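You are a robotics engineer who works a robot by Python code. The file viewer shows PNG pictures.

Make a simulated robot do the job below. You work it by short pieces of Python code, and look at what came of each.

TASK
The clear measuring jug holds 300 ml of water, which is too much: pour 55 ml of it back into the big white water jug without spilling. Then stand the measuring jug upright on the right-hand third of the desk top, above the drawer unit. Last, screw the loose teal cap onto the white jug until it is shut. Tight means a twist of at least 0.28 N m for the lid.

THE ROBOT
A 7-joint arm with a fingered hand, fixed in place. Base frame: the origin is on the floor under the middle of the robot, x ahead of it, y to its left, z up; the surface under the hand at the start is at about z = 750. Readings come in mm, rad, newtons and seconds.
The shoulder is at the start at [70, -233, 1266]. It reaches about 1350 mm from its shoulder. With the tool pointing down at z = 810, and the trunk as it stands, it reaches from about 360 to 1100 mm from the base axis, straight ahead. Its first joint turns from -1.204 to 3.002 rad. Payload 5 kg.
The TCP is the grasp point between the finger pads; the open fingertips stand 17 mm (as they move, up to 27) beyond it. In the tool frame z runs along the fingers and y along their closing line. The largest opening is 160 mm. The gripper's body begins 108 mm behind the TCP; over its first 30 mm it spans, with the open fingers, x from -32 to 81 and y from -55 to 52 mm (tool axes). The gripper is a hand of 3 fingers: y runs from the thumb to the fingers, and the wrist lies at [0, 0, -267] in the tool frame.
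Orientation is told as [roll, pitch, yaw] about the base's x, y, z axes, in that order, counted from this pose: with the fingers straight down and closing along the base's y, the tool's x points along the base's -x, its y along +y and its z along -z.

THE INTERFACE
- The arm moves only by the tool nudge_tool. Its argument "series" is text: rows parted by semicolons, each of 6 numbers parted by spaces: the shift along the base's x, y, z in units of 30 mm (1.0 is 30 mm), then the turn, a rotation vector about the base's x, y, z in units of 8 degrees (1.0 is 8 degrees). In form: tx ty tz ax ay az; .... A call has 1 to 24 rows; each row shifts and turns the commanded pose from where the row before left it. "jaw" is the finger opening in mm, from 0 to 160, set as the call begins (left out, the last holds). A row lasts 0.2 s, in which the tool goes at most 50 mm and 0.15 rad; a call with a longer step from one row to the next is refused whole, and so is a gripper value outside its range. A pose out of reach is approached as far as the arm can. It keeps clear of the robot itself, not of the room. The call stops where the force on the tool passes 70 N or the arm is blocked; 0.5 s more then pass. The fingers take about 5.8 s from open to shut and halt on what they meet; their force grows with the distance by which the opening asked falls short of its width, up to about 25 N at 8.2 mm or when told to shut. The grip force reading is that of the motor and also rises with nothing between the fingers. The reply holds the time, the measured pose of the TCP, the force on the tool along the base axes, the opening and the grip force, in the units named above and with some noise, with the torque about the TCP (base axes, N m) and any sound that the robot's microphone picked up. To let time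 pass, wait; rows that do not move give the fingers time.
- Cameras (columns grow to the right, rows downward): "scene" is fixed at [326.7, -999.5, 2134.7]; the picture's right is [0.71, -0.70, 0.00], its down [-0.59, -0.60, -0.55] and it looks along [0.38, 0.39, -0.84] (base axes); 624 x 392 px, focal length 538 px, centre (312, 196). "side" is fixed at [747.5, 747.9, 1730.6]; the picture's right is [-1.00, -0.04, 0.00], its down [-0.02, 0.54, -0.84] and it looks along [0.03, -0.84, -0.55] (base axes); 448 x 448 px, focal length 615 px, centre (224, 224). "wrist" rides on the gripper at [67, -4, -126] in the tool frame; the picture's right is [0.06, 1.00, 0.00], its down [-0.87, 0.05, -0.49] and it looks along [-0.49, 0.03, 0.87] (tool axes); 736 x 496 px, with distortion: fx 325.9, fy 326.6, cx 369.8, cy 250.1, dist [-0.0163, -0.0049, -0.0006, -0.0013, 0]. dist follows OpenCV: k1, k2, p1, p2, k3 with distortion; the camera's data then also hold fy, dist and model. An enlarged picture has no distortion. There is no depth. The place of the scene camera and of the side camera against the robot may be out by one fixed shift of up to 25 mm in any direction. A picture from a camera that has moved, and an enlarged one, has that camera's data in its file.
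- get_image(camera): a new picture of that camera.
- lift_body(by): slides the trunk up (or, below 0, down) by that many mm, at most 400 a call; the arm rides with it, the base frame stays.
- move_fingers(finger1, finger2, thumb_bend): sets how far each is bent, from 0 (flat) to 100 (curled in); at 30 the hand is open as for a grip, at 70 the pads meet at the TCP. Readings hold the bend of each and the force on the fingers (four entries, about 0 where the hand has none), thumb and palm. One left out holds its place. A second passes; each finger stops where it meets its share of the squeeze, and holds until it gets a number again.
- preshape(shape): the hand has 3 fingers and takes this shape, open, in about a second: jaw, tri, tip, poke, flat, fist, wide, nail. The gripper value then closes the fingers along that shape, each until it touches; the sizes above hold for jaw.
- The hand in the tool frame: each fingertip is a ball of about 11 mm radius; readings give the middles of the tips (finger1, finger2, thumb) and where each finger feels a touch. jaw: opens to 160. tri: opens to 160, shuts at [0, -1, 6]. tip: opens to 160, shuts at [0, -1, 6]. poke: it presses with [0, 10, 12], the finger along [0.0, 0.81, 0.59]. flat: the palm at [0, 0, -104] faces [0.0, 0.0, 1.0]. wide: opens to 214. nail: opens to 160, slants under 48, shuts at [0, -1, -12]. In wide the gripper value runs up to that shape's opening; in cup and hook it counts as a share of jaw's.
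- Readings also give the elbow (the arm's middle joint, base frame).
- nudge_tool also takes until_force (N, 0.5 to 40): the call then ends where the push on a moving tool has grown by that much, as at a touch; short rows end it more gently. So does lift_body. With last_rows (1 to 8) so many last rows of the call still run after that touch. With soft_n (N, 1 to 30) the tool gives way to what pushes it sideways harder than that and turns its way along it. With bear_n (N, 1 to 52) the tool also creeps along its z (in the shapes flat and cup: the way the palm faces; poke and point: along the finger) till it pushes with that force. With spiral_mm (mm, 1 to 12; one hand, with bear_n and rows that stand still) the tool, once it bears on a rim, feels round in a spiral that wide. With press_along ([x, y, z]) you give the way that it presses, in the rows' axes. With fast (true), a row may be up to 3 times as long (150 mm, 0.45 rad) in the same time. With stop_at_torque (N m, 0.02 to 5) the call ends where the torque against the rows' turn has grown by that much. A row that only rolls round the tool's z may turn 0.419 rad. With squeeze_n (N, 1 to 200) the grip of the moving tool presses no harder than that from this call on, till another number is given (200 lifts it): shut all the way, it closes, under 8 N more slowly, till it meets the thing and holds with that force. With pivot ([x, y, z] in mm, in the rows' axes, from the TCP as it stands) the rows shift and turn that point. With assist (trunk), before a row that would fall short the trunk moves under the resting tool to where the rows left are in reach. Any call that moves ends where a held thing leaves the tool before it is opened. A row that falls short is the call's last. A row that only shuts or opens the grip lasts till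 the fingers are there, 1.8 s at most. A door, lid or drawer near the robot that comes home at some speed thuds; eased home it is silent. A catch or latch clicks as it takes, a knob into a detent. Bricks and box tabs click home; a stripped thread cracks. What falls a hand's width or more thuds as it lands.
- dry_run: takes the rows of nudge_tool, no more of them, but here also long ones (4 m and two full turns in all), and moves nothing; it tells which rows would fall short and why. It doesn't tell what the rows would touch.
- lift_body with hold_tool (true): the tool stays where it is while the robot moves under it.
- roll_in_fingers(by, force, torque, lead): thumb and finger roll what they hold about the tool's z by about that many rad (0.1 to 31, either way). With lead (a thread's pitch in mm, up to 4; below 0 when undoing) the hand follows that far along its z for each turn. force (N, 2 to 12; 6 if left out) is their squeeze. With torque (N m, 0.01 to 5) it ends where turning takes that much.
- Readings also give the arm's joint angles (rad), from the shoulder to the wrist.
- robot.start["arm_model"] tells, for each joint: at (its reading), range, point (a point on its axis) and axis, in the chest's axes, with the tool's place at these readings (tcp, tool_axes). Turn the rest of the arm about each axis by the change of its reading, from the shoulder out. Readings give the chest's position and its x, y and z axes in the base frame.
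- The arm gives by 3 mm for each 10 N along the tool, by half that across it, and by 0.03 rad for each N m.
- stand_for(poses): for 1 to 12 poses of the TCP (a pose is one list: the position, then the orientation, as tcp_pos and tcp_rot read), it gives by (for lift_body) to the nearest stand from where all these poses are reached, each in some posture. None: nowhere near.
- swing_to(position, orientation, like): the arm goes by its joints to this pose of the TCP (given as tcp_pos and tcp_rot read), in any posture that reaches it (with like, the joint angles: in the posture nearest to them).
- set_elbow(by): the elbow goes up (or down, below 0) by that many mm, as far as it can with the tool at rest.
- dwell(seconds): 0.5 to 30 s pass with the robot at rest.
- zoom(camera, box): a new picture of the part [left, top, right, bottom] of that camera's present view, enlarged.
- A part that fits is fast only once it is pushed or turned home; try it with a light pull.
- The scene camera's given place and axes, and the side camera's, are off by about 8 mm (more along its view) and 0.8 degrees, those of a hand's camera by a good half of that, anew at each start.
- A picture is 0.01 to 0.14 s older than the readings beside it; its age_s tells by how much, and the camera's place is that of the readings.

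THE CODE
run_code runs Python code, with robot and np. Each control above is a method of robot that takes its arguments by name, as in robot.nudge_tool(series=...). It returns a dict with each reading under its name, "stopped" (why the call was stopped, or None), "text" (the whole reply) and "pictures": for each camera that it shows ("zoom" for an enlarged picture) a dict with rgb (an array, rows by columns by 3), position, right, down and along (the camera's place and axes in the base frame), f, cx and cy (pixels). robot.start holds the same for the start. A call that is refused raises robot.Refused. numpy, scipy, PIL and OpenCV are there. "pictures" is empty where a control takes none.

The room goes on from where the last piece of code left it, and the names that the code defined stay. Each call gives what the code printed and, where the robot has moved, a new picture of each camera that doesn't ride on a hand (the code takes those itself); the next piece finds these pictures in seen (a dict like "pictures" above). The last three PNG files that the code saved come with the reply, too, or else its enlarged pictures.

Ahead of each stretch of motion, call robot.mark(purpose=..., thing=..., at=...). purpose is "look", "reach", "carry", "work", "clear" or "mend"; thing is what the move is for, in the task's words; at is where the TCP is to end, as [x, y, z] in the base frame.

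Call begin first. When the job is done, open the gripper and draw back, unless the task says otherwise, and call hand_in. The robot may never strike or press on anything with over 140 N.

Request:
begin()

```text
The code runs in /workdir/runs/start0.
t: 0.0
tcp_pos: [719.0, -186.2, 1256.5]
tcp_rot: [0.001, -0.001, -0.002]
ft_force: [-0.4, -0.6, -0.5]
torque: [-0.03, -0.02, -0.02]
grip_width: 159.8
grip_force: 0.2
shape: jaw
bend: [30.0, 30.0, 30.0]
finger forces: [0.0, 0.0, 0.1, 0.1, 0.1, 0.0]
fingertips: [[14.8, 90.0, 7.5], [-14.3, 89.2, 7.0], [-0.7, -92.2, 5.4]]
joint angles: [2.391, 0.562, -2.03, 1.789, -1.461, 0.658, 1.103]
elbow: [415.7, -504.3, 1616.1]
trunk travel left (down, up): [-656.0, 284.0]
chest position: [4.6, -5.4, 1265.7]
chest axes: [[1.0, -0.0002, -0.0041], [0.0002, 1.0, 0.0036], [0.0041, -0.0036, 1.0]]
at 0 s; pictures: scene, side
```

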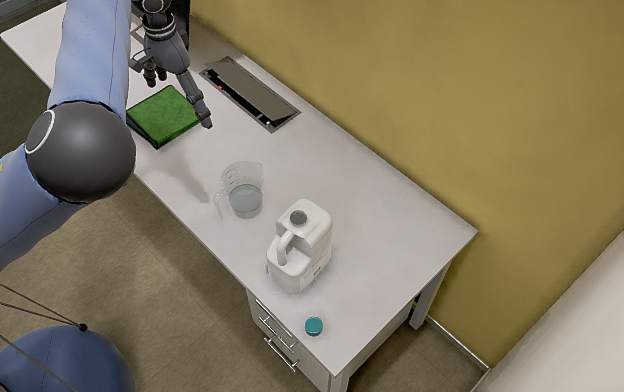

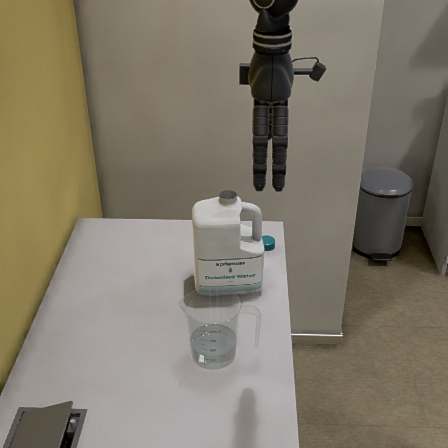

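```python
import numpy as np, cv2
from PIL import Image
S=robot.start
print(S.keys())
for k,v in S.items():
    if k not in('pictures','text'): print(k,v)
for k,p in S['pictures'].items():
    print(k,{a:(b if a!='rgb' else b.shape) for a,b in p.items()})
z1=robot.zoom(camera='scene',box=[190,140,290,240])
z2=robot.zoom(camera='side',box=[170,265,280,375])
z3=robot.zoom(camera='side',box=[175,180,295,300])
print(z1['text'])
for z in (z1,z2,z3):
    print({a:(b if a!='rgb' else b.shape) for a,b in z['pictures']['zoom'].items()})
```

```text
dict_keys(['stopped', 'text', 't', 'tcp_pos', 'tcp_rot', 'ft_force', 'torque', 'grip_width', 'grip_force', 'shape', 'bend', 'finger forces', 'fingertips', 'joint angles', 'elbow', 'trunk travel left (down, up)', 'chest position', 'chest axes', 'pictures', 'arm_model'])
stopped None
t 0.0
tcp_pos [719.0, -186.2, 1256.5]
tcp_rot [0.001, -0.001, -0.002]
ft_force [-0.4, -0.6, -0.5]
torque [-0.03, -0.02, -0.02]
grip_width 159.8
grip_force 0.2
shape jaw
bend [30.0, 30.0, 30.0]
finger forces [0.0, 0.0, 0.1, 0.1, 0.1, 0.0]
fingertips [[14.8, 90.0, 7.5], [-14.3, 89.2, 7.0], [-0.7, -92.2, 5.4]]
joint angles [2.391, 0.562, -2.03, 1.789, -1.461, 0.658, 1.103]
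elbow [415.7, -504.3, 1616.1]
trunk travel left (down, up) [-656.0, 284.0]
chest position [4.6, -5.4, 1265.7]
chest axes [[1.0, -0.0002, -0.0041], [0.0002, 1.0, 0.0036], [0.0041, -0.0036, 1.0]]
arm_model {'at': [2.39197, 0.56269, -2.02929, 1.78966, -1.46119, 0.65816, 1.10252], 'range': [[-1.15192, 2.96706], [-0.40143, 2.56563], [-2.56563, 2.56563], [0.03491, 2.51327], [-1.46608, 1.46608], [-2.00713, 2.00713], [-3.00197, 3.00197]], 'point': [[64.8, -140.8, 1.3], [64.8, -228.7, 1.6], [161.4, -318.2, 106.7], [411.5, -498.4, 353.6], [654.0, -148.7, 339.6], [706.0, -175.2, 265.6], [706.4, -175.5, 210.6]], 'axis': [[0.0, -1.0, 0.0036], [0.7348, -0.0024, -0.6783], [0.5737, -0.5312, 0.6234], [-0.4988, 0.3771, 0.7804], [0.7011, -0.3538, 0.6191], [0.452, 0.892, -0.0021], [0.0075, -0.0061, -1.0]], 'slides': [False, False, False, False, False, False, False], 'tcp': [708.0, -176.8, -1.1], 'tool_axes': [[-1.0, 0.0006, -0.0075], [0.0007, 1.0, -0.0061], [0.0075, -0.0061, -1.0]]}
scene {'position': array([ 326.7, -999.5, 2134.7]), 'right': array([ 0.7136, -0.7005,  0.    ]), 'down': array([-0.5859, -0.5968, -0.5482]), 'along': array([ 0.384 ,  0.3912, -0.8363]), 'f': 538.5, 'cx': 312.0, 'cy': 196.0, 'age_s': 0.105, 'rgb': (392, 624, 3)}
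wrist {'position': array([ 652.2, -190. , 1382.5]), 'right': array([-6.180e-02,  9.981e-01,  1.000e-04]), 'down': array([0.8687, 0.0537, 0.4926]), 'along': array([ 0.4916,  0.0306, -0.8703]), 'f': 325.9, 'cx': 369.8, 'cy': 250.1, 'fy': 326.6, 'dist': array([-0.0163, -0.0049, -0.0006, -0.0013,  0.    ]), 'model': 'radial', 'age_s': 0.106, 'rgb': (496, 736, 3)}
side {'position': array([ 747.5,  747.9, 1730.6]), 'right': array([-0.9992, -0.0395,  0.    ]), 'down': array([-0.0215,  0.5448, -0.8383]), 'along': array([ 0.0331, -0.8376, -0.5453]), 'f': 615.4, 'cx': 224.0, 'cy': 224.0, 'age_s': 0.09, 'rgb': (448, 448, 3)}
3.92 times; it has an f, cx and cy of its own
{'position': array([ 326.7, -999.5, 2134.7]), 'right': array([ 0.7136, -0.7005,  0.    ]), 'down': array([-0.5859, -0.5968, -0.5482]), 'along': array([ 0.384 ,  0.3912, -0.8363]), 'f': 2110.9, 'cx': 594.2, 'cy': 219.5, 'age_s': 0.105, 'rgb': (392, 624, 3)}
{'position': array([ 747.5,  747.9, 1730.6]), 'right': array([-0.9992, -0.0395,  0.    ]), 'down': array([-0.0215,  0.5448, -0.8383]), 'along': array([ 0.0331, -0.8376, -0.5453]), 'f': 2506.5, 'cx': 219.9, 'cy': -167.0, 'age_s': 0.09, 'rgb': (448, 448, 3)}
{'position': array([ 747.5,  747.9, 1730.6]), 'right': array([-0.9992, -0.0395,  0.    ]), 'down': array([-0.0215,  0.5448, -0.8383]), 'along': array([ 0.0331, -0.8376, -0.5453]), 'f': 2297.6, 'cx': 182.9, 'cy': 164.3, 'age_s': 0.09, 'rgb': (448, 448, 3)}
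at 0 s; pictures: 002_zoom.png, 003_zoom.png, 004_zoom.png
```

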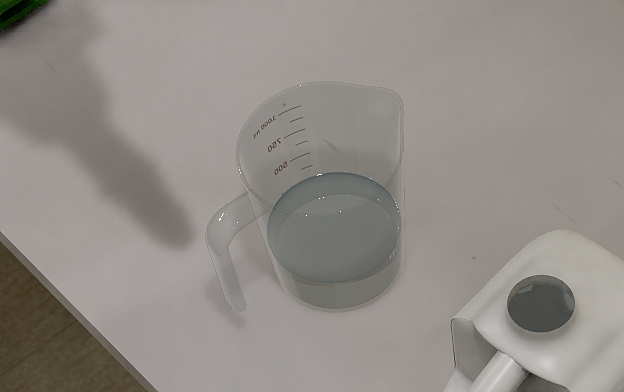

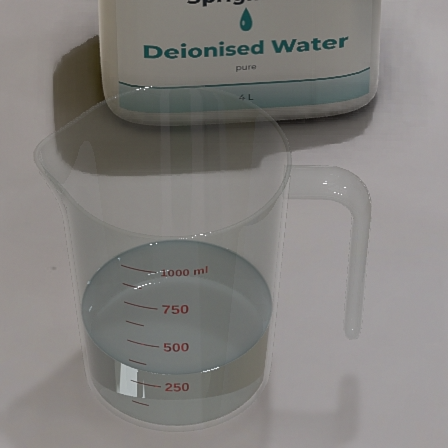

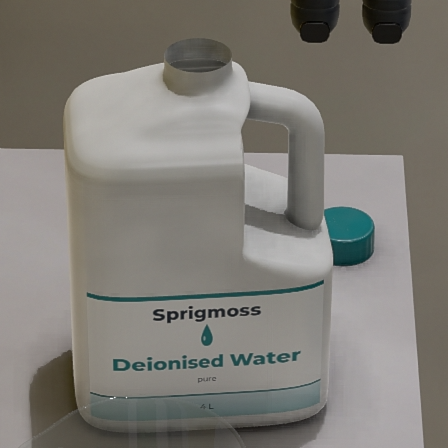

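```python
def save(p,name,scale=1):
    im=Image.fromarray(p['rgb'] if isinstance(p,dict) else p)
    if scale!=1: im=im.resize((int(im.width*scale),int(im.height*scale)),Image.BICUBIC)
    im.save(name)
w0=robot.get_image(camera='wrist')['pictures']['wrist']
save(w0,'w0.png',1.5)
save(S['pictures']['scene'],'sc0.png',2)
save(S['pictures']['side'],'si0.png',2)
```

```text
at 0 s; pictures: w0.png, sc0.png, si0.png
```

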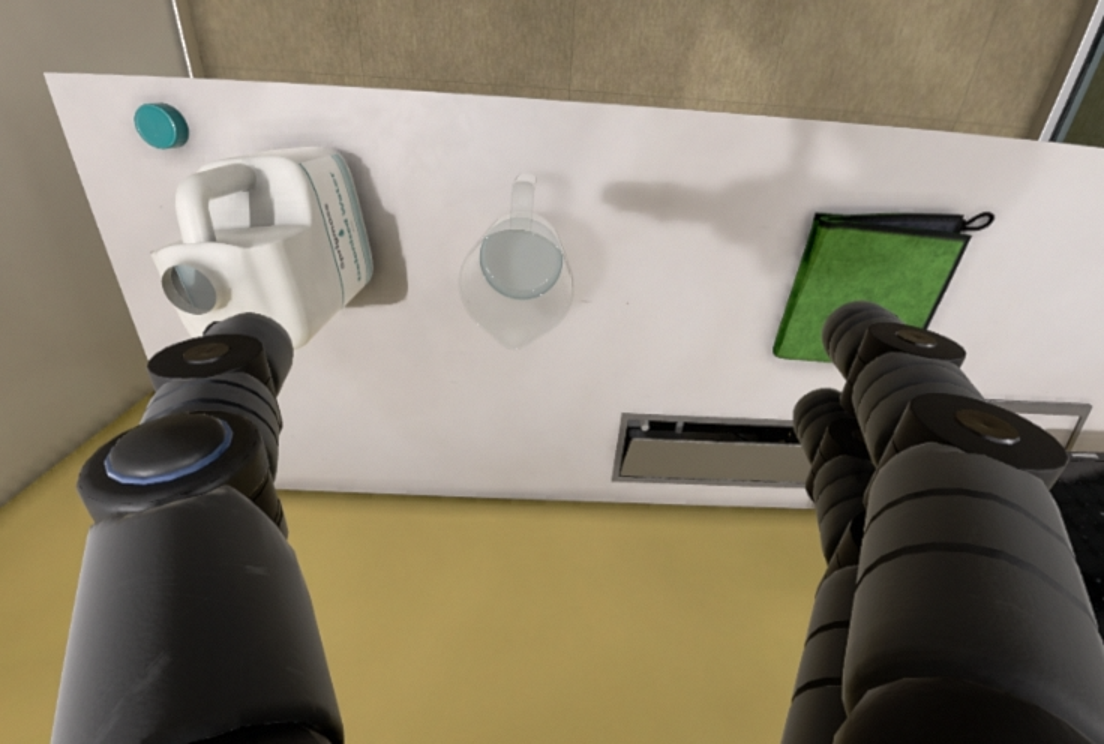

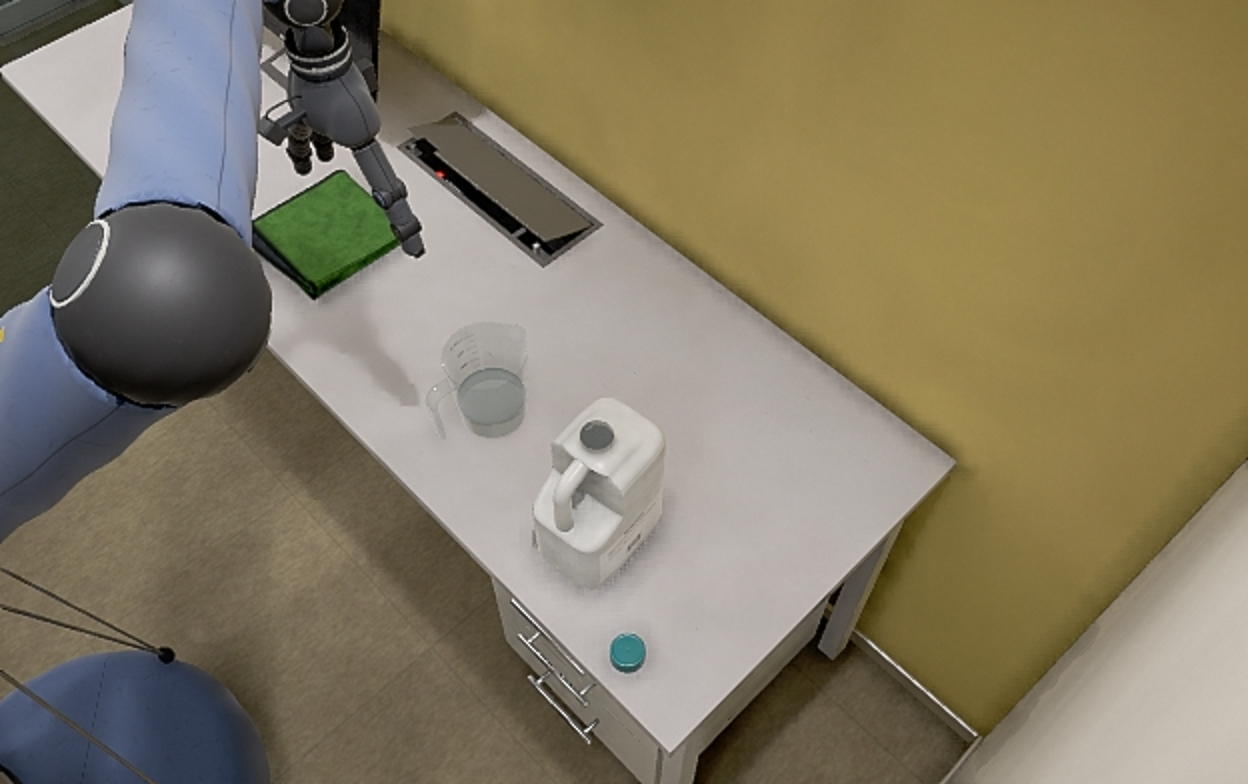

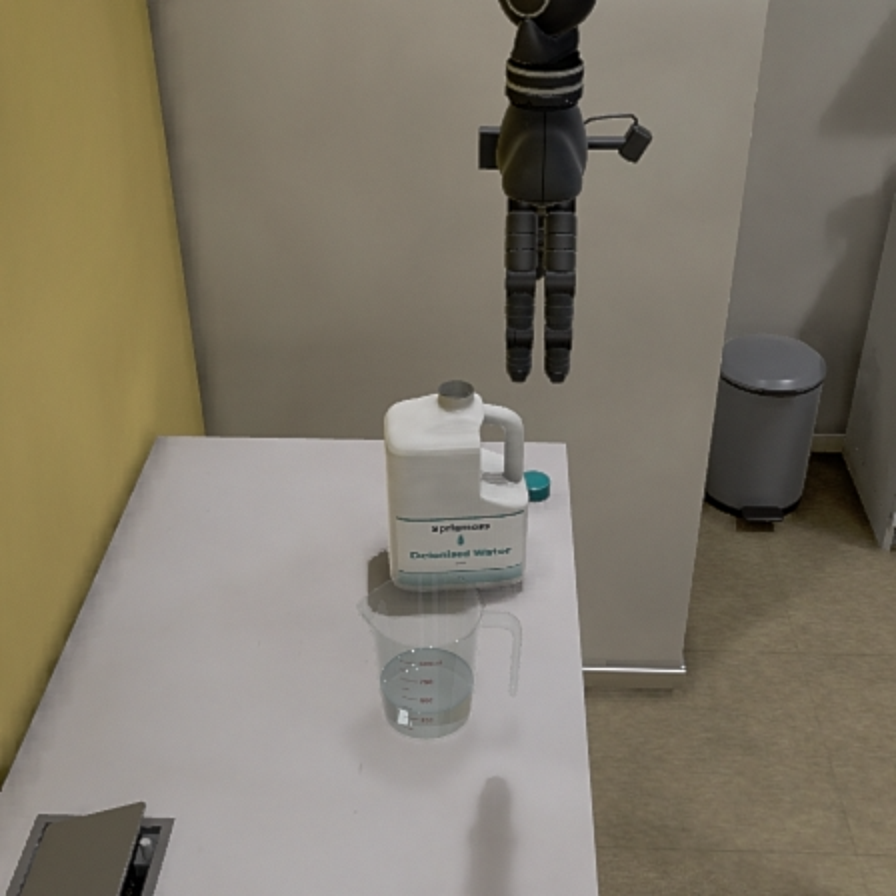

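```python
from scipy.spatial.transform import Rotation as Rot
from scipy.optimize import least_squares
from PIL import ImageDraw
def Zm(cam,box):
    return robot.zoom(camera=cam,box=[float(b) for b in box])['pictures']['zoom']
def proj(p,X):
    X=np.atleast_2d(np.array(X,float))-p['position']
    x=X@p['right']/(X@p['along']); y=X@p['down']/(X@p['along'])
    if 'dist' in p and p['dist'] is not None:
        k1,k2,p1,p2,k3=p['dist']; r2=x*x+y*y; g=1+k1*r2+k2*r2*r2+k3*r2**3
        x,y=x*g+2*p1*x*y+p2*(r2+2*x*x), y*g+p1*(r2+2*y*y)+2*p2*x*y
    return np.c_[p['cx']+p['f']*x,p['cy']+p.get('fy',p['f'])*y]
def ray(p,uv):
    x=(uv[0]-p['cx'])/p['f']; y=(uv[1]-p['cy'])/p.get('fy',p['f'])
    if 'dist' in p and p['dist'] is not None:
        K=np.array([[p['f'],0,p['cx']],[0,p.get('fy',p['f']),p['cy']],[0,0,1]])
        x,y=cv2.undistortPoints(np.array([[uv]],float),K,np.array(p['dist']))[0,0]
    d=p['along']+x*p['right']+y*p['down']
    return d/np.linalg.norm(d)
def onz(p,uv,z):
    d=ray(p,uv); return p['position']+d*(z-p['position'][2])/d[2]
def tri(obs):
    A=np.zeros((3,3));b=np.zeros(3)
    for p,uv in obs:
        d=ray(p,uv);M=np.eye(3)-np.outer(d,d);A+=M;b+=M@p['position']
    X=np.linalg.solve(A,b)
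    return X,[float(np.linalg.norm(np.cross(X-p['position'],ray(p,uv)))) for p,uv in obs]
Z={}
Z['sc_neck']=Zm('scene',[246,185,350,250])
Z['si_neck']=Zm('side',[190,165,265,240])
Z['w_neck']=Zm('wrist',[70,150,193,233])
for k in Z: print(k,{a:(b if a!='rgb' else b.shape) for a,b in Z[k].items()})
```

```text
sc_neck {'position': array([ 326.7, -999.5, 2134.7]), 'right': array([ 0.7136, -0.7005,  0.    ]), 'down': array([-0.5859, -0.5968, -0.5482]), 'along': array([ 0.384 ,  0.3912, -0.8363]), 'f': 3231.0, 'cx': 396.0, 'cy': 67.0, 'age_s': 0.105, 'rgb': (392, 624, 3)}
si_neck {'position': array([ 747.5,  747.9, 1730.6]), 'right': array([-0.9992, -0.0395,  0.    ]), 'down': array([-0.0215,  0.5448, -0.8383]), 'along': array([ 0.0331, -0.8376, -0.5453]), 'f': 3676.2, 'cx': 203.1, 'cy': 352.4, 'age_s': 0.09, 'rgb': (448, 448, 3)}
w_neck {'position': array([ 652.2, -190. , 1382.5]), 'right': array([-6.180e-02,  9.981e-01,  1.000e-04]), 'down': array([0.8687, 0.0537, 0.4926]), 'along': array([ 0.4916,  0.0306, -0.8703]), 'f': 1882.9, 'cx': 1760.8, 'cy': 592.0, 'age_s': 0.106, 'rgb': (499, 736, 3)}
at 0 s; pictures: 006_zoom.png, 007_zoom.png, 008_zoom.png
```

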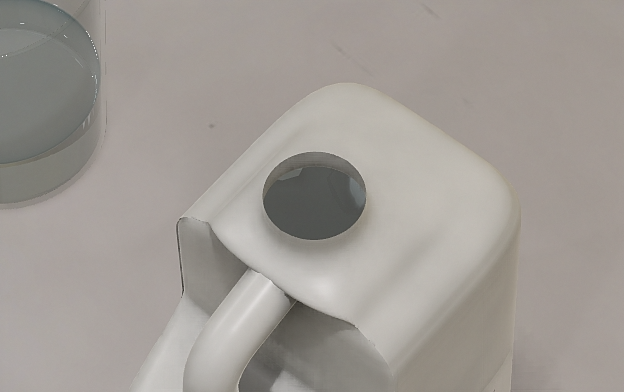

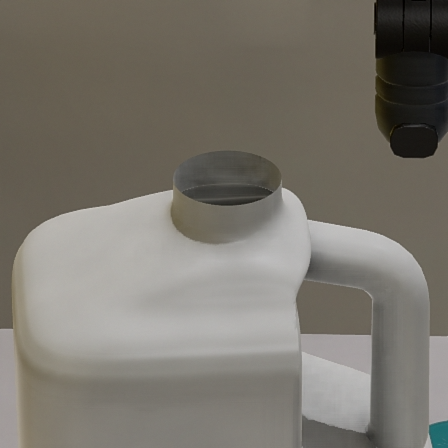

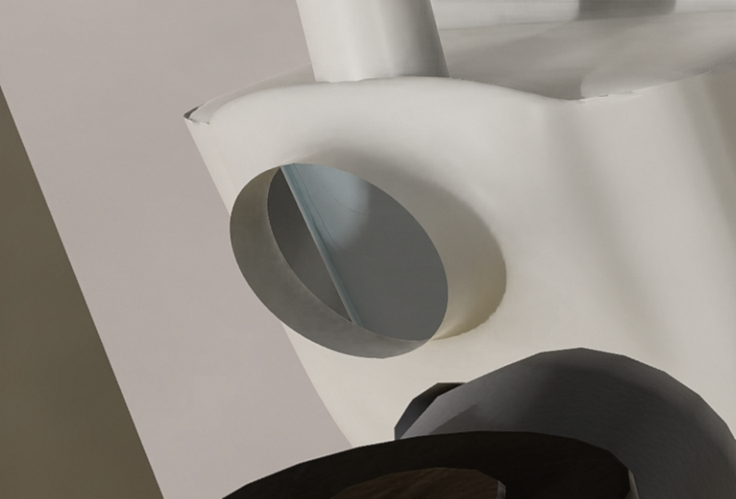

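```python
Z['sc_cap']=Zm('scene',[266,312,370,382])
Z['si_cap']=Zm('side',[230,200,305,275])
Z['w_cap']=Zm('wrist',[20,30,143,113])
for k in Z: print(k,{a:(b if a!='rgb' else b.shape) for a,b in Z[k].items()})
```

```text
sc_neck {'position': array([ 326.7, -999.5, 2134.7]), 'right': array([ 0.7136, -0.7005,  0.    ]), 'down': array([-0.5859, -0.5968, -0.5482]), 'along': array([ 0.384 ,  0.3912, -0.8363]), 'f': 3231.0, 'cx': 396.0, 'cy': 67.0, 'age_s': 0.105, 'rgb': (392, 624, 3)}
si_neck {'position': array([ 747.5,  747.9, 1730.6]), 'right': array([-0.9992, -0.0395,  0.    ]), 'down': array([-0.0215,  0.5448, -0.8383]), 'along': array([ 0.0331, -0.8376, -0.5453]), 'f': 3676.2, 'cx': 203.1, 'cy': 352.4, 'age_s': 0.09, 'rgb': (448, 448, 3)}
w_neck {'position': array([ 652.2, -190. , 1382.5]), 'right': array([-6.180e-02,  9.981e-01,  1.000e-04]), 'down': array([0.8687, 0.0537, 0.4926]), 'along': array([ 0.4916,  0.0306, -0.8703]), 'f': 1882.9, 'cx': 1760.8, 'cy': 592.0, 'age_s': 0.106, 'rgb': (499, 736, 3)}
sc_cap {'position': array([ 326.7, -999.5, 2134.7]), 'right': array([ 0.7136, -0.7005,  0.    ]), 'down': array([-0.5859, -0.5968, -0.5482]), 'along': array([ 0.384 ,  0.3912, -0.8363]), 'f': 3015.6, 'cx': 278.4, 'cy': -649.6, 'age_s': 0.105, 'rgb': (392, 624, 3)}
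si_cap {'position': array([ 747.5,  747.9, 1730.6]), 'right': array([-0.9992, -0.0395,  0.    ]), 'down': array([-0.0215,  0.5448, -0.8383]), 'along': array([ 0.0331, -0.8376, -0.5453]), 'f': 3676.2, 'cx': -35.8, 'cy': 143.4, 'age_s': 0.09, 'rgb': (448, 448, 3)}
w_cap {'position': array([ 652.2, -190. , 1382.5]), 'right': array([-6.180e-02,  9.981e-01,  1.000e-04]), 'down': array([0.8687, 0.0537, 0.4926]), 'along': array([ 0.4916,  0.0306, -0.8703]), 'f': 1785.4, 'cx': 1990.5, 'cy': 1253.3, 'age_s': 0.106, 'rgb': (499, 736, 3)}
at 0 s; pictures: 009_zoom.png, 010_zoom.png, 011_zoom.png
```

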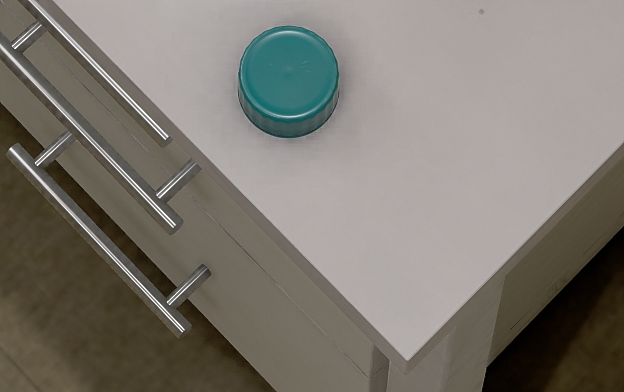

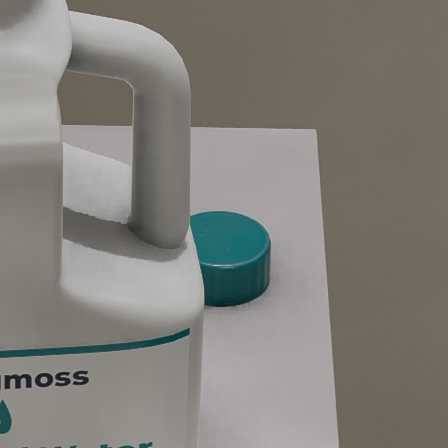

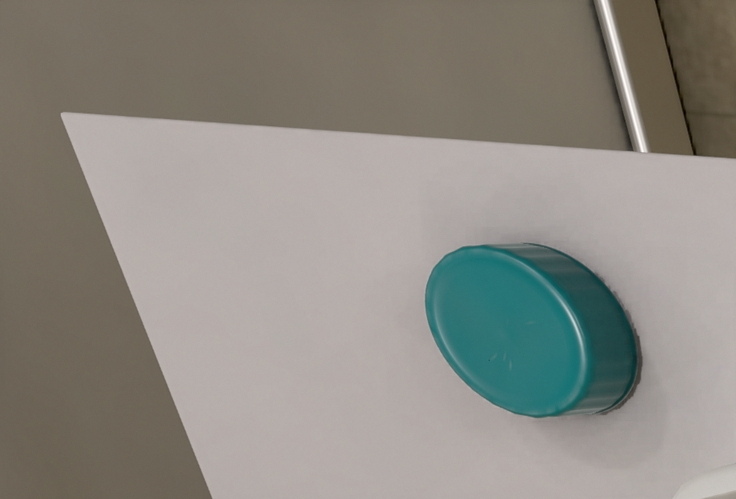

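```python
Z['sc_tray']=Zm('scene',[215,85,319,150])
Z['si_tray']=Zm('side',[15,373,90,448])
Z['w_tray']=Zm('wrist',[385,255,508,338])
print(tri([(Z['sc_neck'],(314.5,195.5)),(Z['si_neck'],(227.5,178.5)),(Z['w_neck'],(339,260))]))
print(tri([(Z['sc_cap'],(289,72)),(Z['si_cap'],(217,239)),(Z['w_cap'],(509,331))]))
print(tri([(Z['sc_cap'],(407,361)),(Z['si_cap'],(316,129)),(Z['w_cap'],(61,113))]))
```

```text
(array([ 790.8193463 , -485.75526902, 1002.52457992]), [11.638980792312982, 6.384681506550963, 15.015756374555437])
(array([ 688.94353843, -649.42013315,  763.90665417]), [12.870287855030217, 6.791380866028745, 15.847857091760734])
(array([ 637.77355704, -779.25154691,  742.44280227]), [13.114047899926788, 6.765416444799994, 16.71561845853546])
at 0 s; pictures: 012_zoom.png, 013_zoom.png, 014_zoom.png
```

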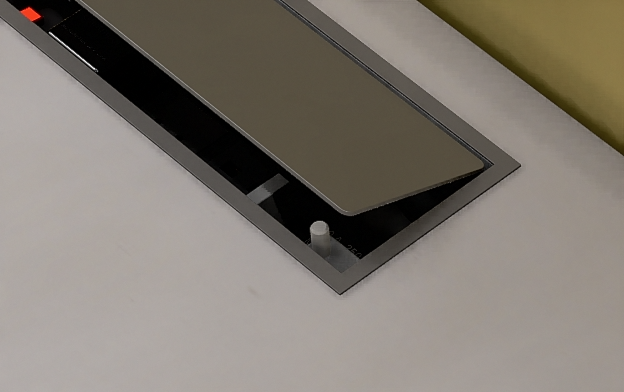

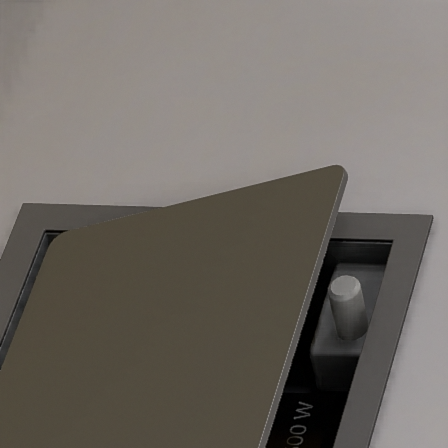

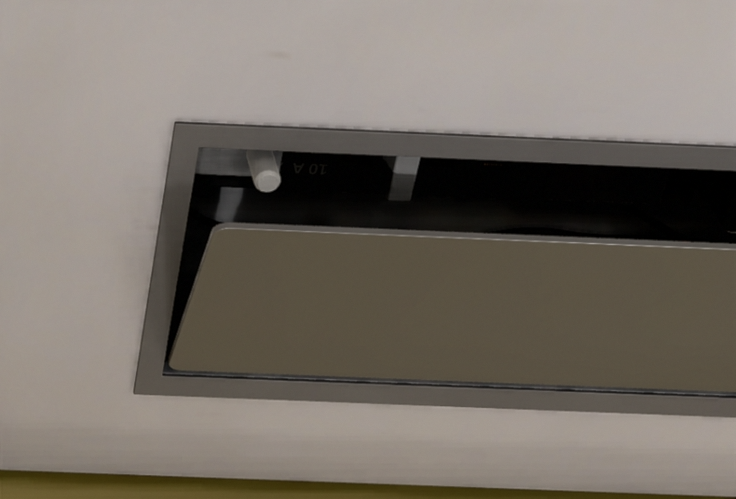

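```python
Z['sc_mj']=Zm('scene',[188,157,292,222])
Z['si_mj']=Zm('side',[172,280,267,375])
Z['w_mj']=Zm('wrist',[250,108,440,236])
save(Z['sc_mj'],'a.png',2);save(Z['si_mj'],'b.png',2);save(Z['w_mj'],'c.png',2)
```

```text
at 0 s; pictures: a.png, b.png, c.png
```

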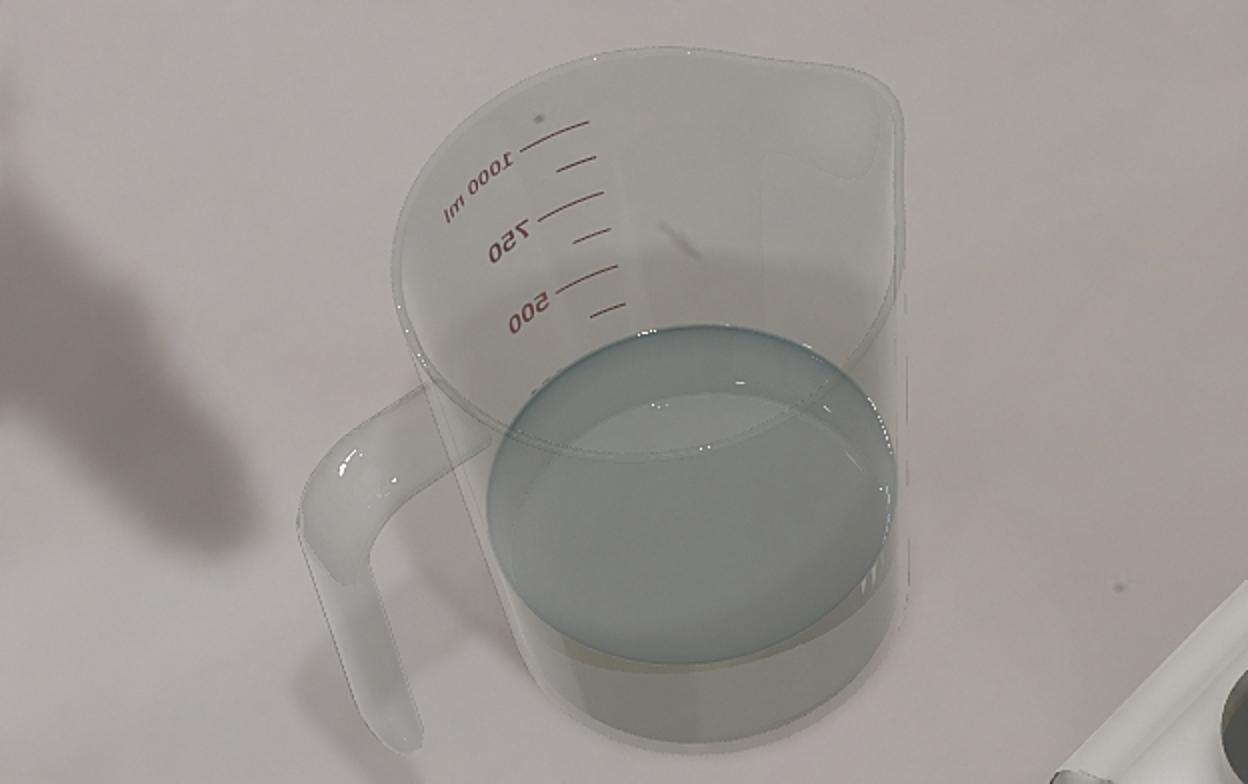

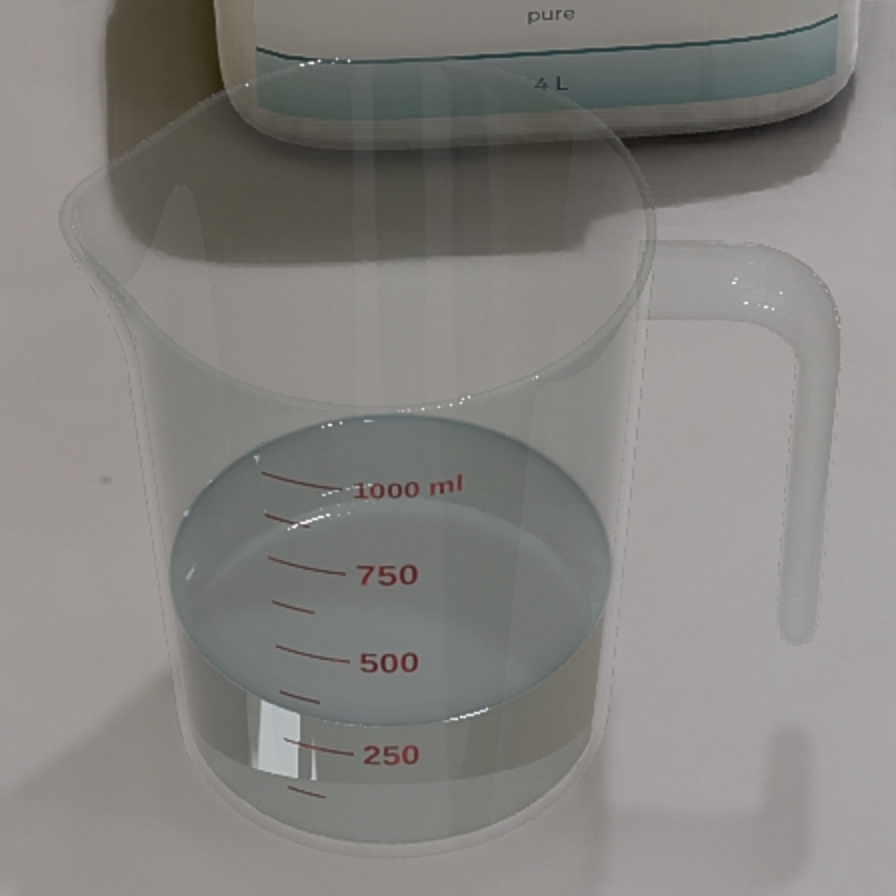

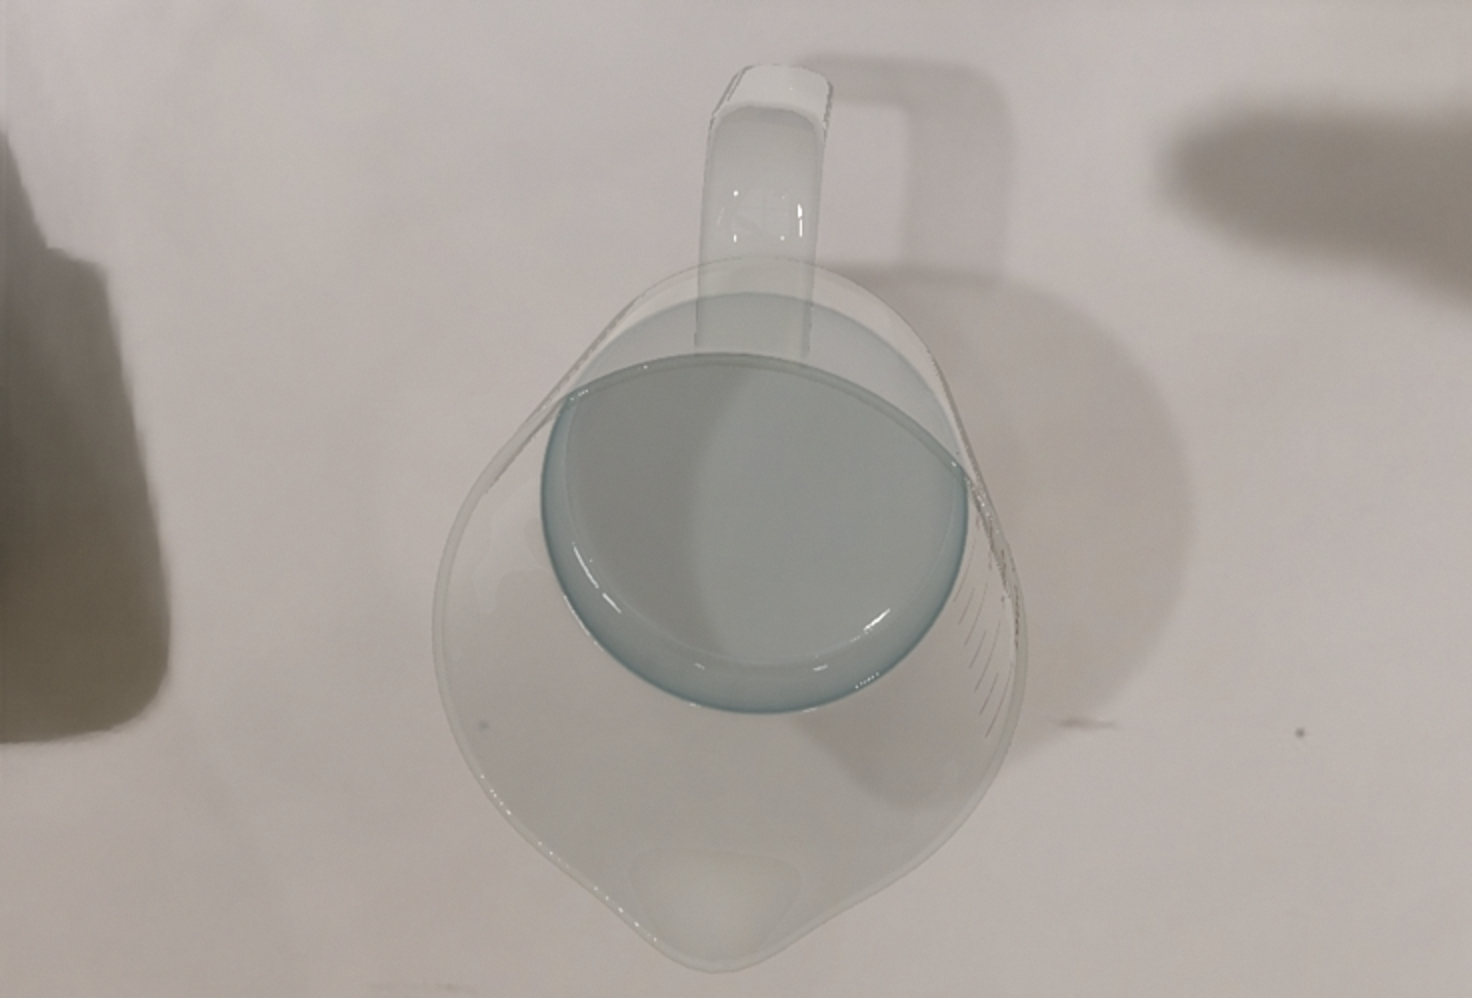

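```python
R0=np.diag([-1.,1,-1])
def Rof(rpy): return Rot.from_euler('xyz',rpy).as_matrix()@R0
def rpy_of(R): return Rot.from_matrix(R@R0.T).as_euler('xyz')
Z['sc_hand']=Zm('scene',[115,55,235,135])
Z['si_hand']=Zm('side',[230,125,305,200])
tips=np.array(S['tcp_pos'])+np.array(S['fingertips'])@Rof(S['tcp_rot']).T
print(tips)
def draw(p,name,pts=(),lines=(),scale=1):
    im=Image.fromarray(p['rgb'])
    im=im.resize((int(im.width*scale),int(im.height*scale)),Image.BICUBIC)
    d=ImageDraw.Draw(im)
    for X in pts:
        u,v=proj(p,X)[0]*scale; d.line([u-4,v,u+4,v],fill='red'); d.line([u,v-4,u,v+4],fill='red')
    for L in lines:
        uv=proj(p,L)*scale
        for u,v in uv: d.ellipse([u-.7,v-.7,u+.7,v+.7],fill='red')
    im.save(name)
draw(Z['sc_hand'],'a.png',tips,scale=2);draw(Z['si_hand'],'b.png',tips,scale=2);draw(w0,'c.png',tips,scale=1.5)
```

```text
[[ 704.38746177  -96.16313987 1249.07520744]
 [ 733.48528882  -97.0218368  1249.60350694]
 [ 719.52110145 -278.39578049 1251.00850546]]
at 0 s; pictures: a.png, b.png, c.png
```

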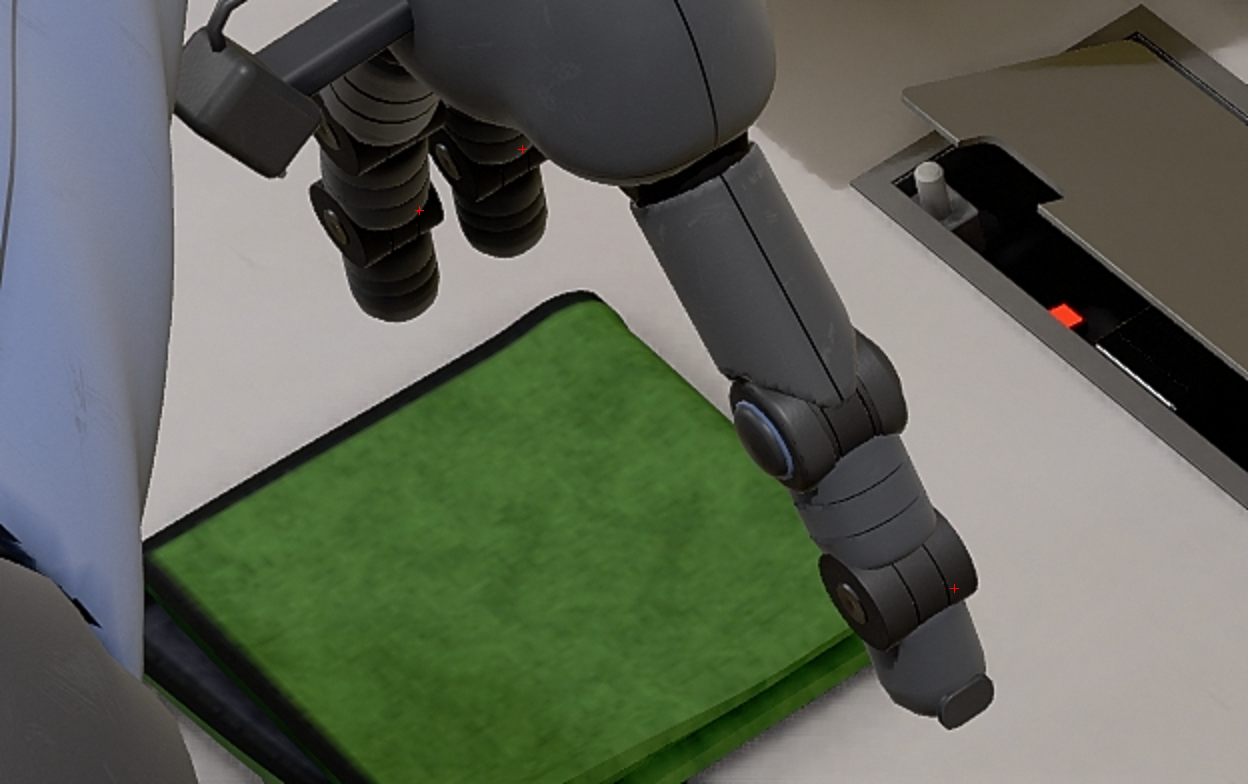

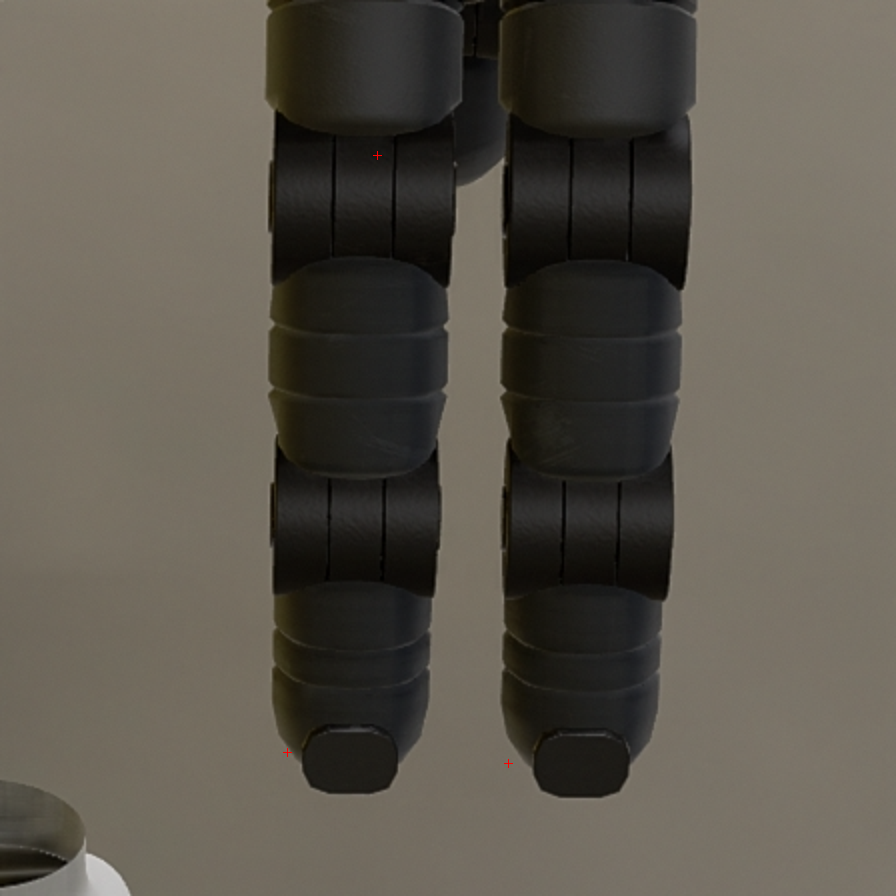

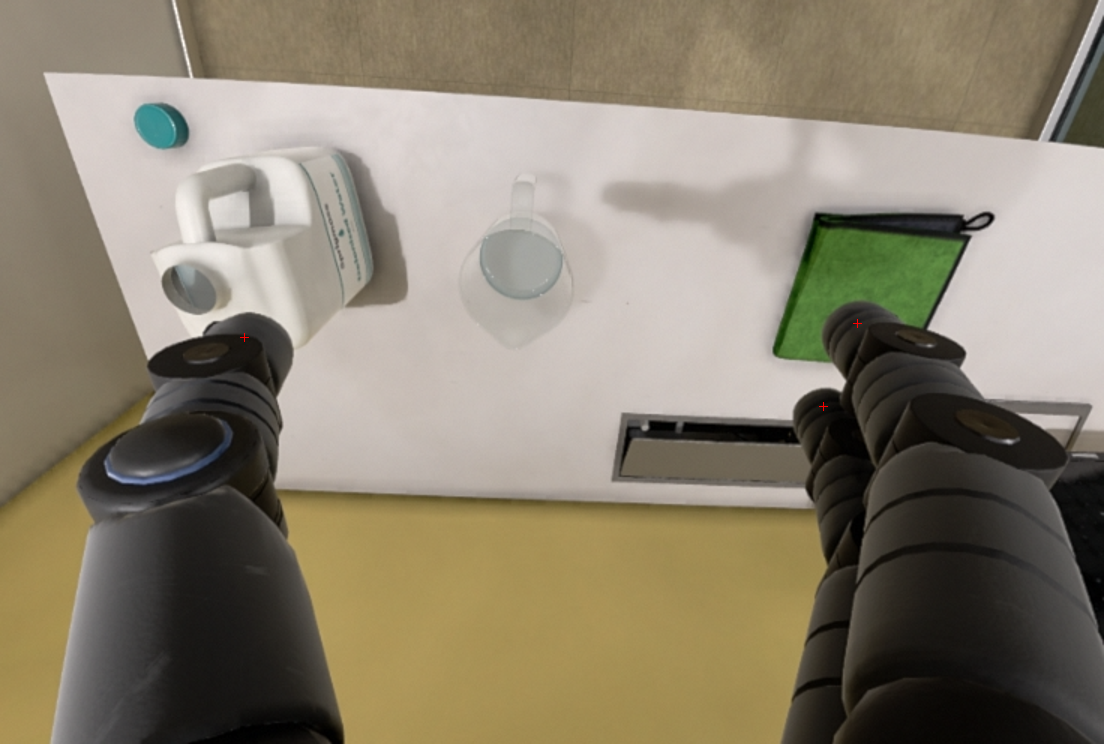

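```python
Z['sc_far']=Zm('scene',[400,200,504,265])
Z['si_far']=Zm('side',[50,185,125,260])
Z['w_tray2']=Zm('wrist',[613,225,736,308])
```

```text
at 0 s; pictures: 020_zoom.png, 021_zoom.png, 022_zoom.png
```

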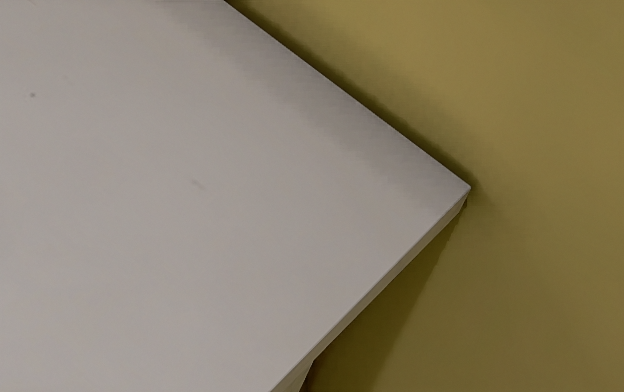

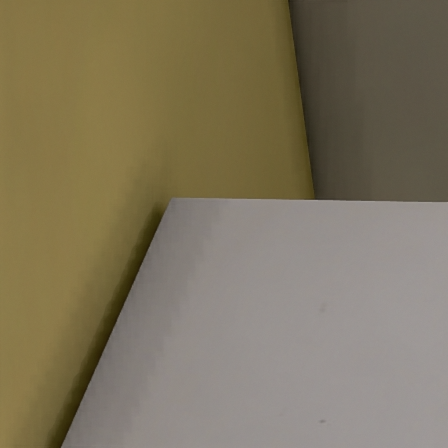

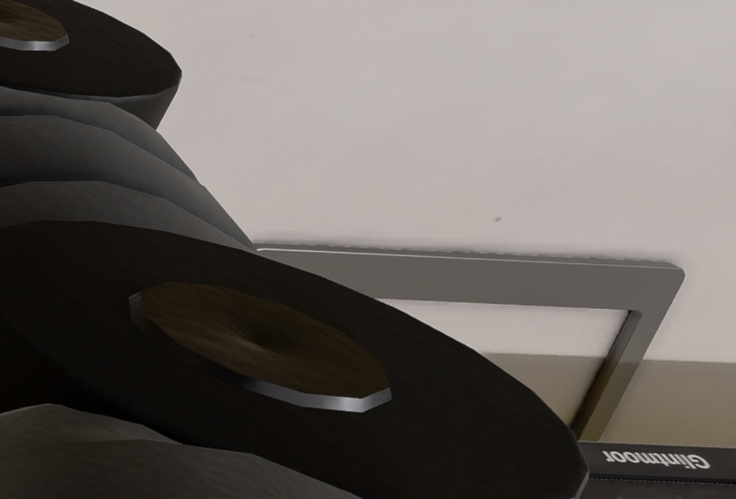

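```python
Z['w_f']=Zm('wrist',[490,190,670,312])
Z['w_t']=Zm('wrist',[90,190,213,273])
Z['sc_left']=Zm('scene',[0,0,104,65])
draw(Z['w_f'],'a.png',tips);draw(Z['w_t'],'b.png',tips);save(Z['sc_left'],'c.png')
```

```text
at 0 s; pictures: a.png, b.png, c.png
```

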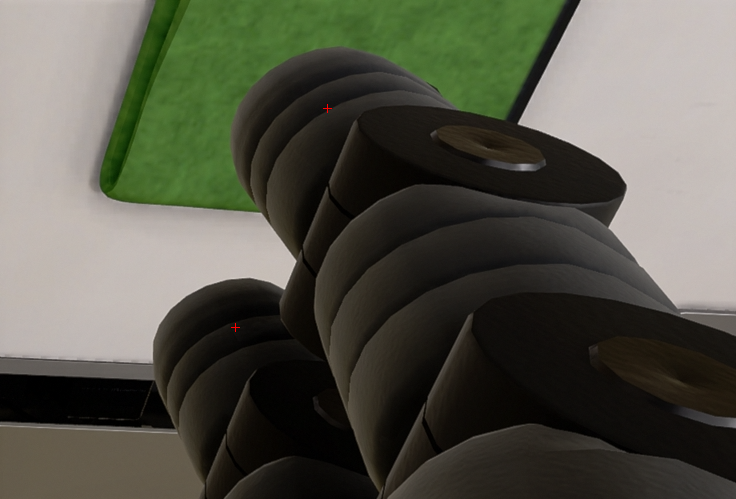

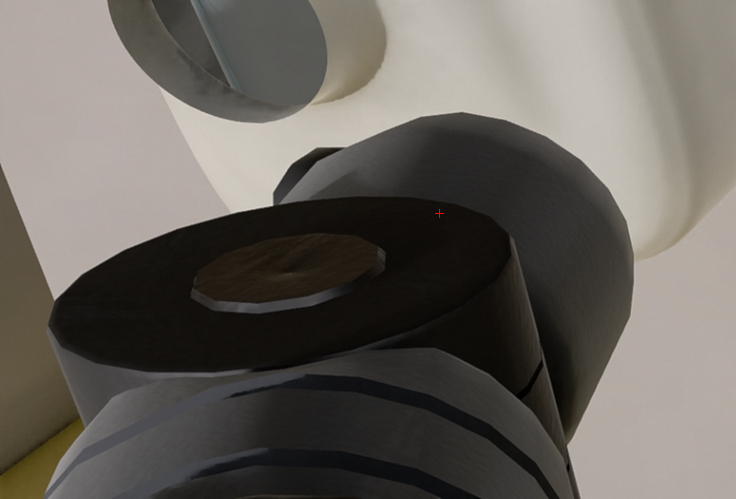

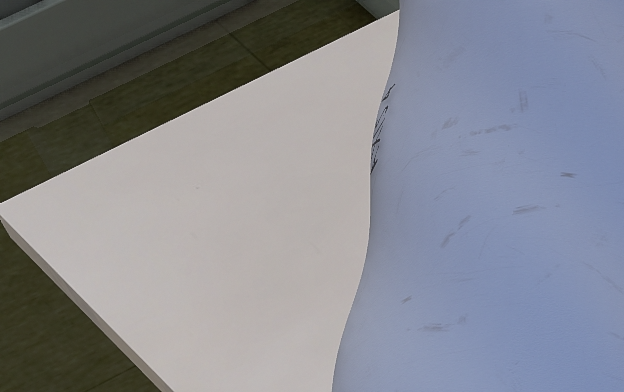

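```python
def camkind(p):
    if np.linalg.norm(p['position']-np.array([326.7,-999.5,2134.7]))<1: return 0
    if np.linalg.norm(p['position']-np.array([747.5,747.9,1730.6]))<1: return 1
    return 2
CAL=np.zeros((3,6))
def cor(p,cal=None):
    c=(CAL if cal is None else cal)[camkind(p)]
    A=np.c_[p['right'],p['down'],p['along']]
    U,_,Vt=np.linalg.svd(A);A=U@Vt
    q=dict(p); q['position']=p['position']+A@c[:3]
    B=A@Rot.from_rotvec(c[3:]).as_matrix()
    q['right'],q['down'],q['along']=B.T
    return q
h=lambda u,v,s=2:(u/s,v/s)
OBS={
'neck':[(Z['sc_neck'],(314.5,195.5),1.5),(Z['si_neck'],(227.5,178.5),1.5),(Z['w_neck'],(339,260),5)],
'cap':[(Z['sc_cap'],(289,71),2),(Z['si_cap'],(217,239),3),(Z['w_cap'],(509,331),4)],
'd_c1':[(Z['sc_cap'],(407,361),1.5),(Z['si_cap'],(316,129),1.5),(Z['w_cap'],(61,113),2)],
'd_c2':[(Z['sc_far'],(470,187),1.5),(Z['si_far'],(172,198),1.5)],
'd_s0':[(Z['sc_far'],(32.5,95),1),(Z['si_far'],(322,421),1)],
't1':[(Z['sc_tray'],(339,294),1),(Z['si_tray'],(433,215),1),(Z['w_tray'],(174.5,122.5),1)],
't2':[(Z['sc_tray'],(521,165),1),(Z['si_tray'],(23,203.5),1),(Z['w_tray'],(134,393.5),1)],
'pin':[(Z['sc_tray'],(319,228),1.5),(Z['si_tray'],(345,286),1.5),(Z['w_tray'],(267.5,181),1.5)],
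'd_s1':[(Z['sc_mj'],h(539,119),1),(Z['w_mj'],h(1300.5,733),1)],
'd_s2':[(Z['sc_mj'],h(1119.5,588),1),(Z['w_mj'],h(483,725),1),(Z['si_mj'],h(104,480),1)],
}
KNOWN=[(tips[0],Z['sc_hand'],h(393,274),3),(tips[1],Z['sc_hand'],h(502,211),3),(tips[2],Z['sc_hand'],h(934,666),4),
(tips[0],Z['si_hand'],h(581,699),(2,7)),(tips[1],Z['si_hand'],h(351,695),(2,7)),(tips[2],Z['si_hand'],h(441,116),5)]
def bundle():
    global CAL,PT,ZD
    names=list(OBS)
    x0=np.r_[np.zeros(18),750,np.concatenate([tri([(p,uv) for p,uv,s in OBS[n]])[0] for n in names])]
    def res(x,verbose=False):
        cal=x[:18].reshape(3,6);zd=x[18];P=x[19:].reshape(-1,3);r=[]
        for n,X in zip(names,P):
            for p,uv,s in OBS[n]:
                e=(proj(cor(p,cal),X)[0]-uv); r+=list(e/s)
                if verbose: print(n,camkind(p),e.round(1),end='; ')
            if n.startswith('d_'): r.append((X[2]-zd)/0.5)
        for X,p,uv,s in KNOWN:
            e=(proj(cor(p,cal),X)[0]-uv); r+=list(e/np.array(s))
            if verbose: print('K',camkind(p),e.round(1),end='; ')
        r+=list(cal[:2,:3].ravel()/14)+list(cal[:2,3:].ravel()/0.009)+list(cal[2,:3]/3)+list(cal[2,3:]/0.006)+[(zd-ZPRI[0])/ZPRI[1]]
        return np.array(r)
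    o=least_squares(res,x0,x_scale='jac'); res(o.x,True)
    cov=np.linalg.inv(o.jac.T@o.jac); sd=np.sqrt(np.diag(cov))
    CAL=o.x[:18].reshape(3,6);ZD=o.x[18];PT=dict(zip(names,o.x[19:].reshape(-1,3)))
    print('\ncost',o.cost,'zd',ZD,sd[18]);print(CAL.round(4))
    for i,n in enumerate(names): print(n,PT[n].round(1),sd[19+3*i:22+3*i].round(1))
ZPRI=(750,3)
np.set_printoptions(suppress=True,linewidth=150)
bundle()
print('left corner',onz(cor(Z['sc_left']),(-6,207),ZD))
```

```text
neck 0 [-0.4  0.2]; neck 1 [-0.4  0.1]; neck 2 [-1.2  0.4]; cap 0 [-0.1  0.2]; cap 1 [2.3 0. ]; cap 2 [-0.   2.8]; d_c1 0 [ 1. -0.]; d_c1 1 [0.1 0.4]; d_c1 2 [ 0.6 -0.8]; d_c2 0 [-0.3  0.3]; d_c2 1 [-0.4 -0.3]; d_s0 0 [-0.   0.2]; d_s0 1 [-0.1  0.1]; t1 0 [0.5 0.3]; t1 1 [ 0.1 -0.1]; t1 2 [0.5 0.1]; t2 0 [-0.3  0.1]; t2 1 [-0.1 -0. ]; t2 2 [-0.1  0.1]; pin 0 [-0.2 -0. ]; pin 1 [-0.  0.]; pin 2 [-0.1  0. ]; d_s1 0 [-0.2 -0.6]; d_s1 2 [-0.4 -0.3]; d_s2 0 [ 0.  -0.5]; d_s2 2 [-0.2 -0.1]; d_s2 1 [ 0.2 -0. ]; K 0 [0.6 1.1]; K 0 [-1.2  1.8]; K 0 [-0.6 -2.1]; K 1 [-2.5  5.1]; K 1 [2.4 2. ]; K 1 [-0.8 -3.5]; 
cost 9.376327767804401 zd 749.4326777664699 2.4611320739998006
[[ 1.7976 -3.9898 22.48    0.0139 -0.0002 -0.0047]
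 [-5.0948  4.6222 -5.22   -0.0026 -0.0045  0.0029]
 [-0.905  -3.3669  0.204   0.0036  0.0049  0.0043]]
neck [ 797.8 -474.8 1005.2] [1.6 2.2 1.5]
cap [ 698.  -632.7  771.3] [2.3 3.  2.6]
d_c1 [ 647.9 -760.1  749.6] [2.6 3.5 2.5]
d_c2 [1250.5 -759.2  749.4] [3.9 4.2 2.5]
d_s0 [1137.5 -575.4  749.5] [3.  3.3 2.5]
t1 [1063.4  -58.   750.3] [2.3 2.3 2.7]
t2 [1202.2  -57.8  750.1] [2.9 2.6 2.8]
pin [1082.4  -20.3  759.9] [2.4 2.4 2.8]
d_s1 [884.4 -73.3 749.3] [1.7 2.1 2.5]
d_s2 [ 894.9 -290.2  749.3] [1.7 2.1 2.5]
left corner [ 646.23047656 1043.13880162  749.43267777]
at 0 s; pictures: none, as the robot has not moved
```

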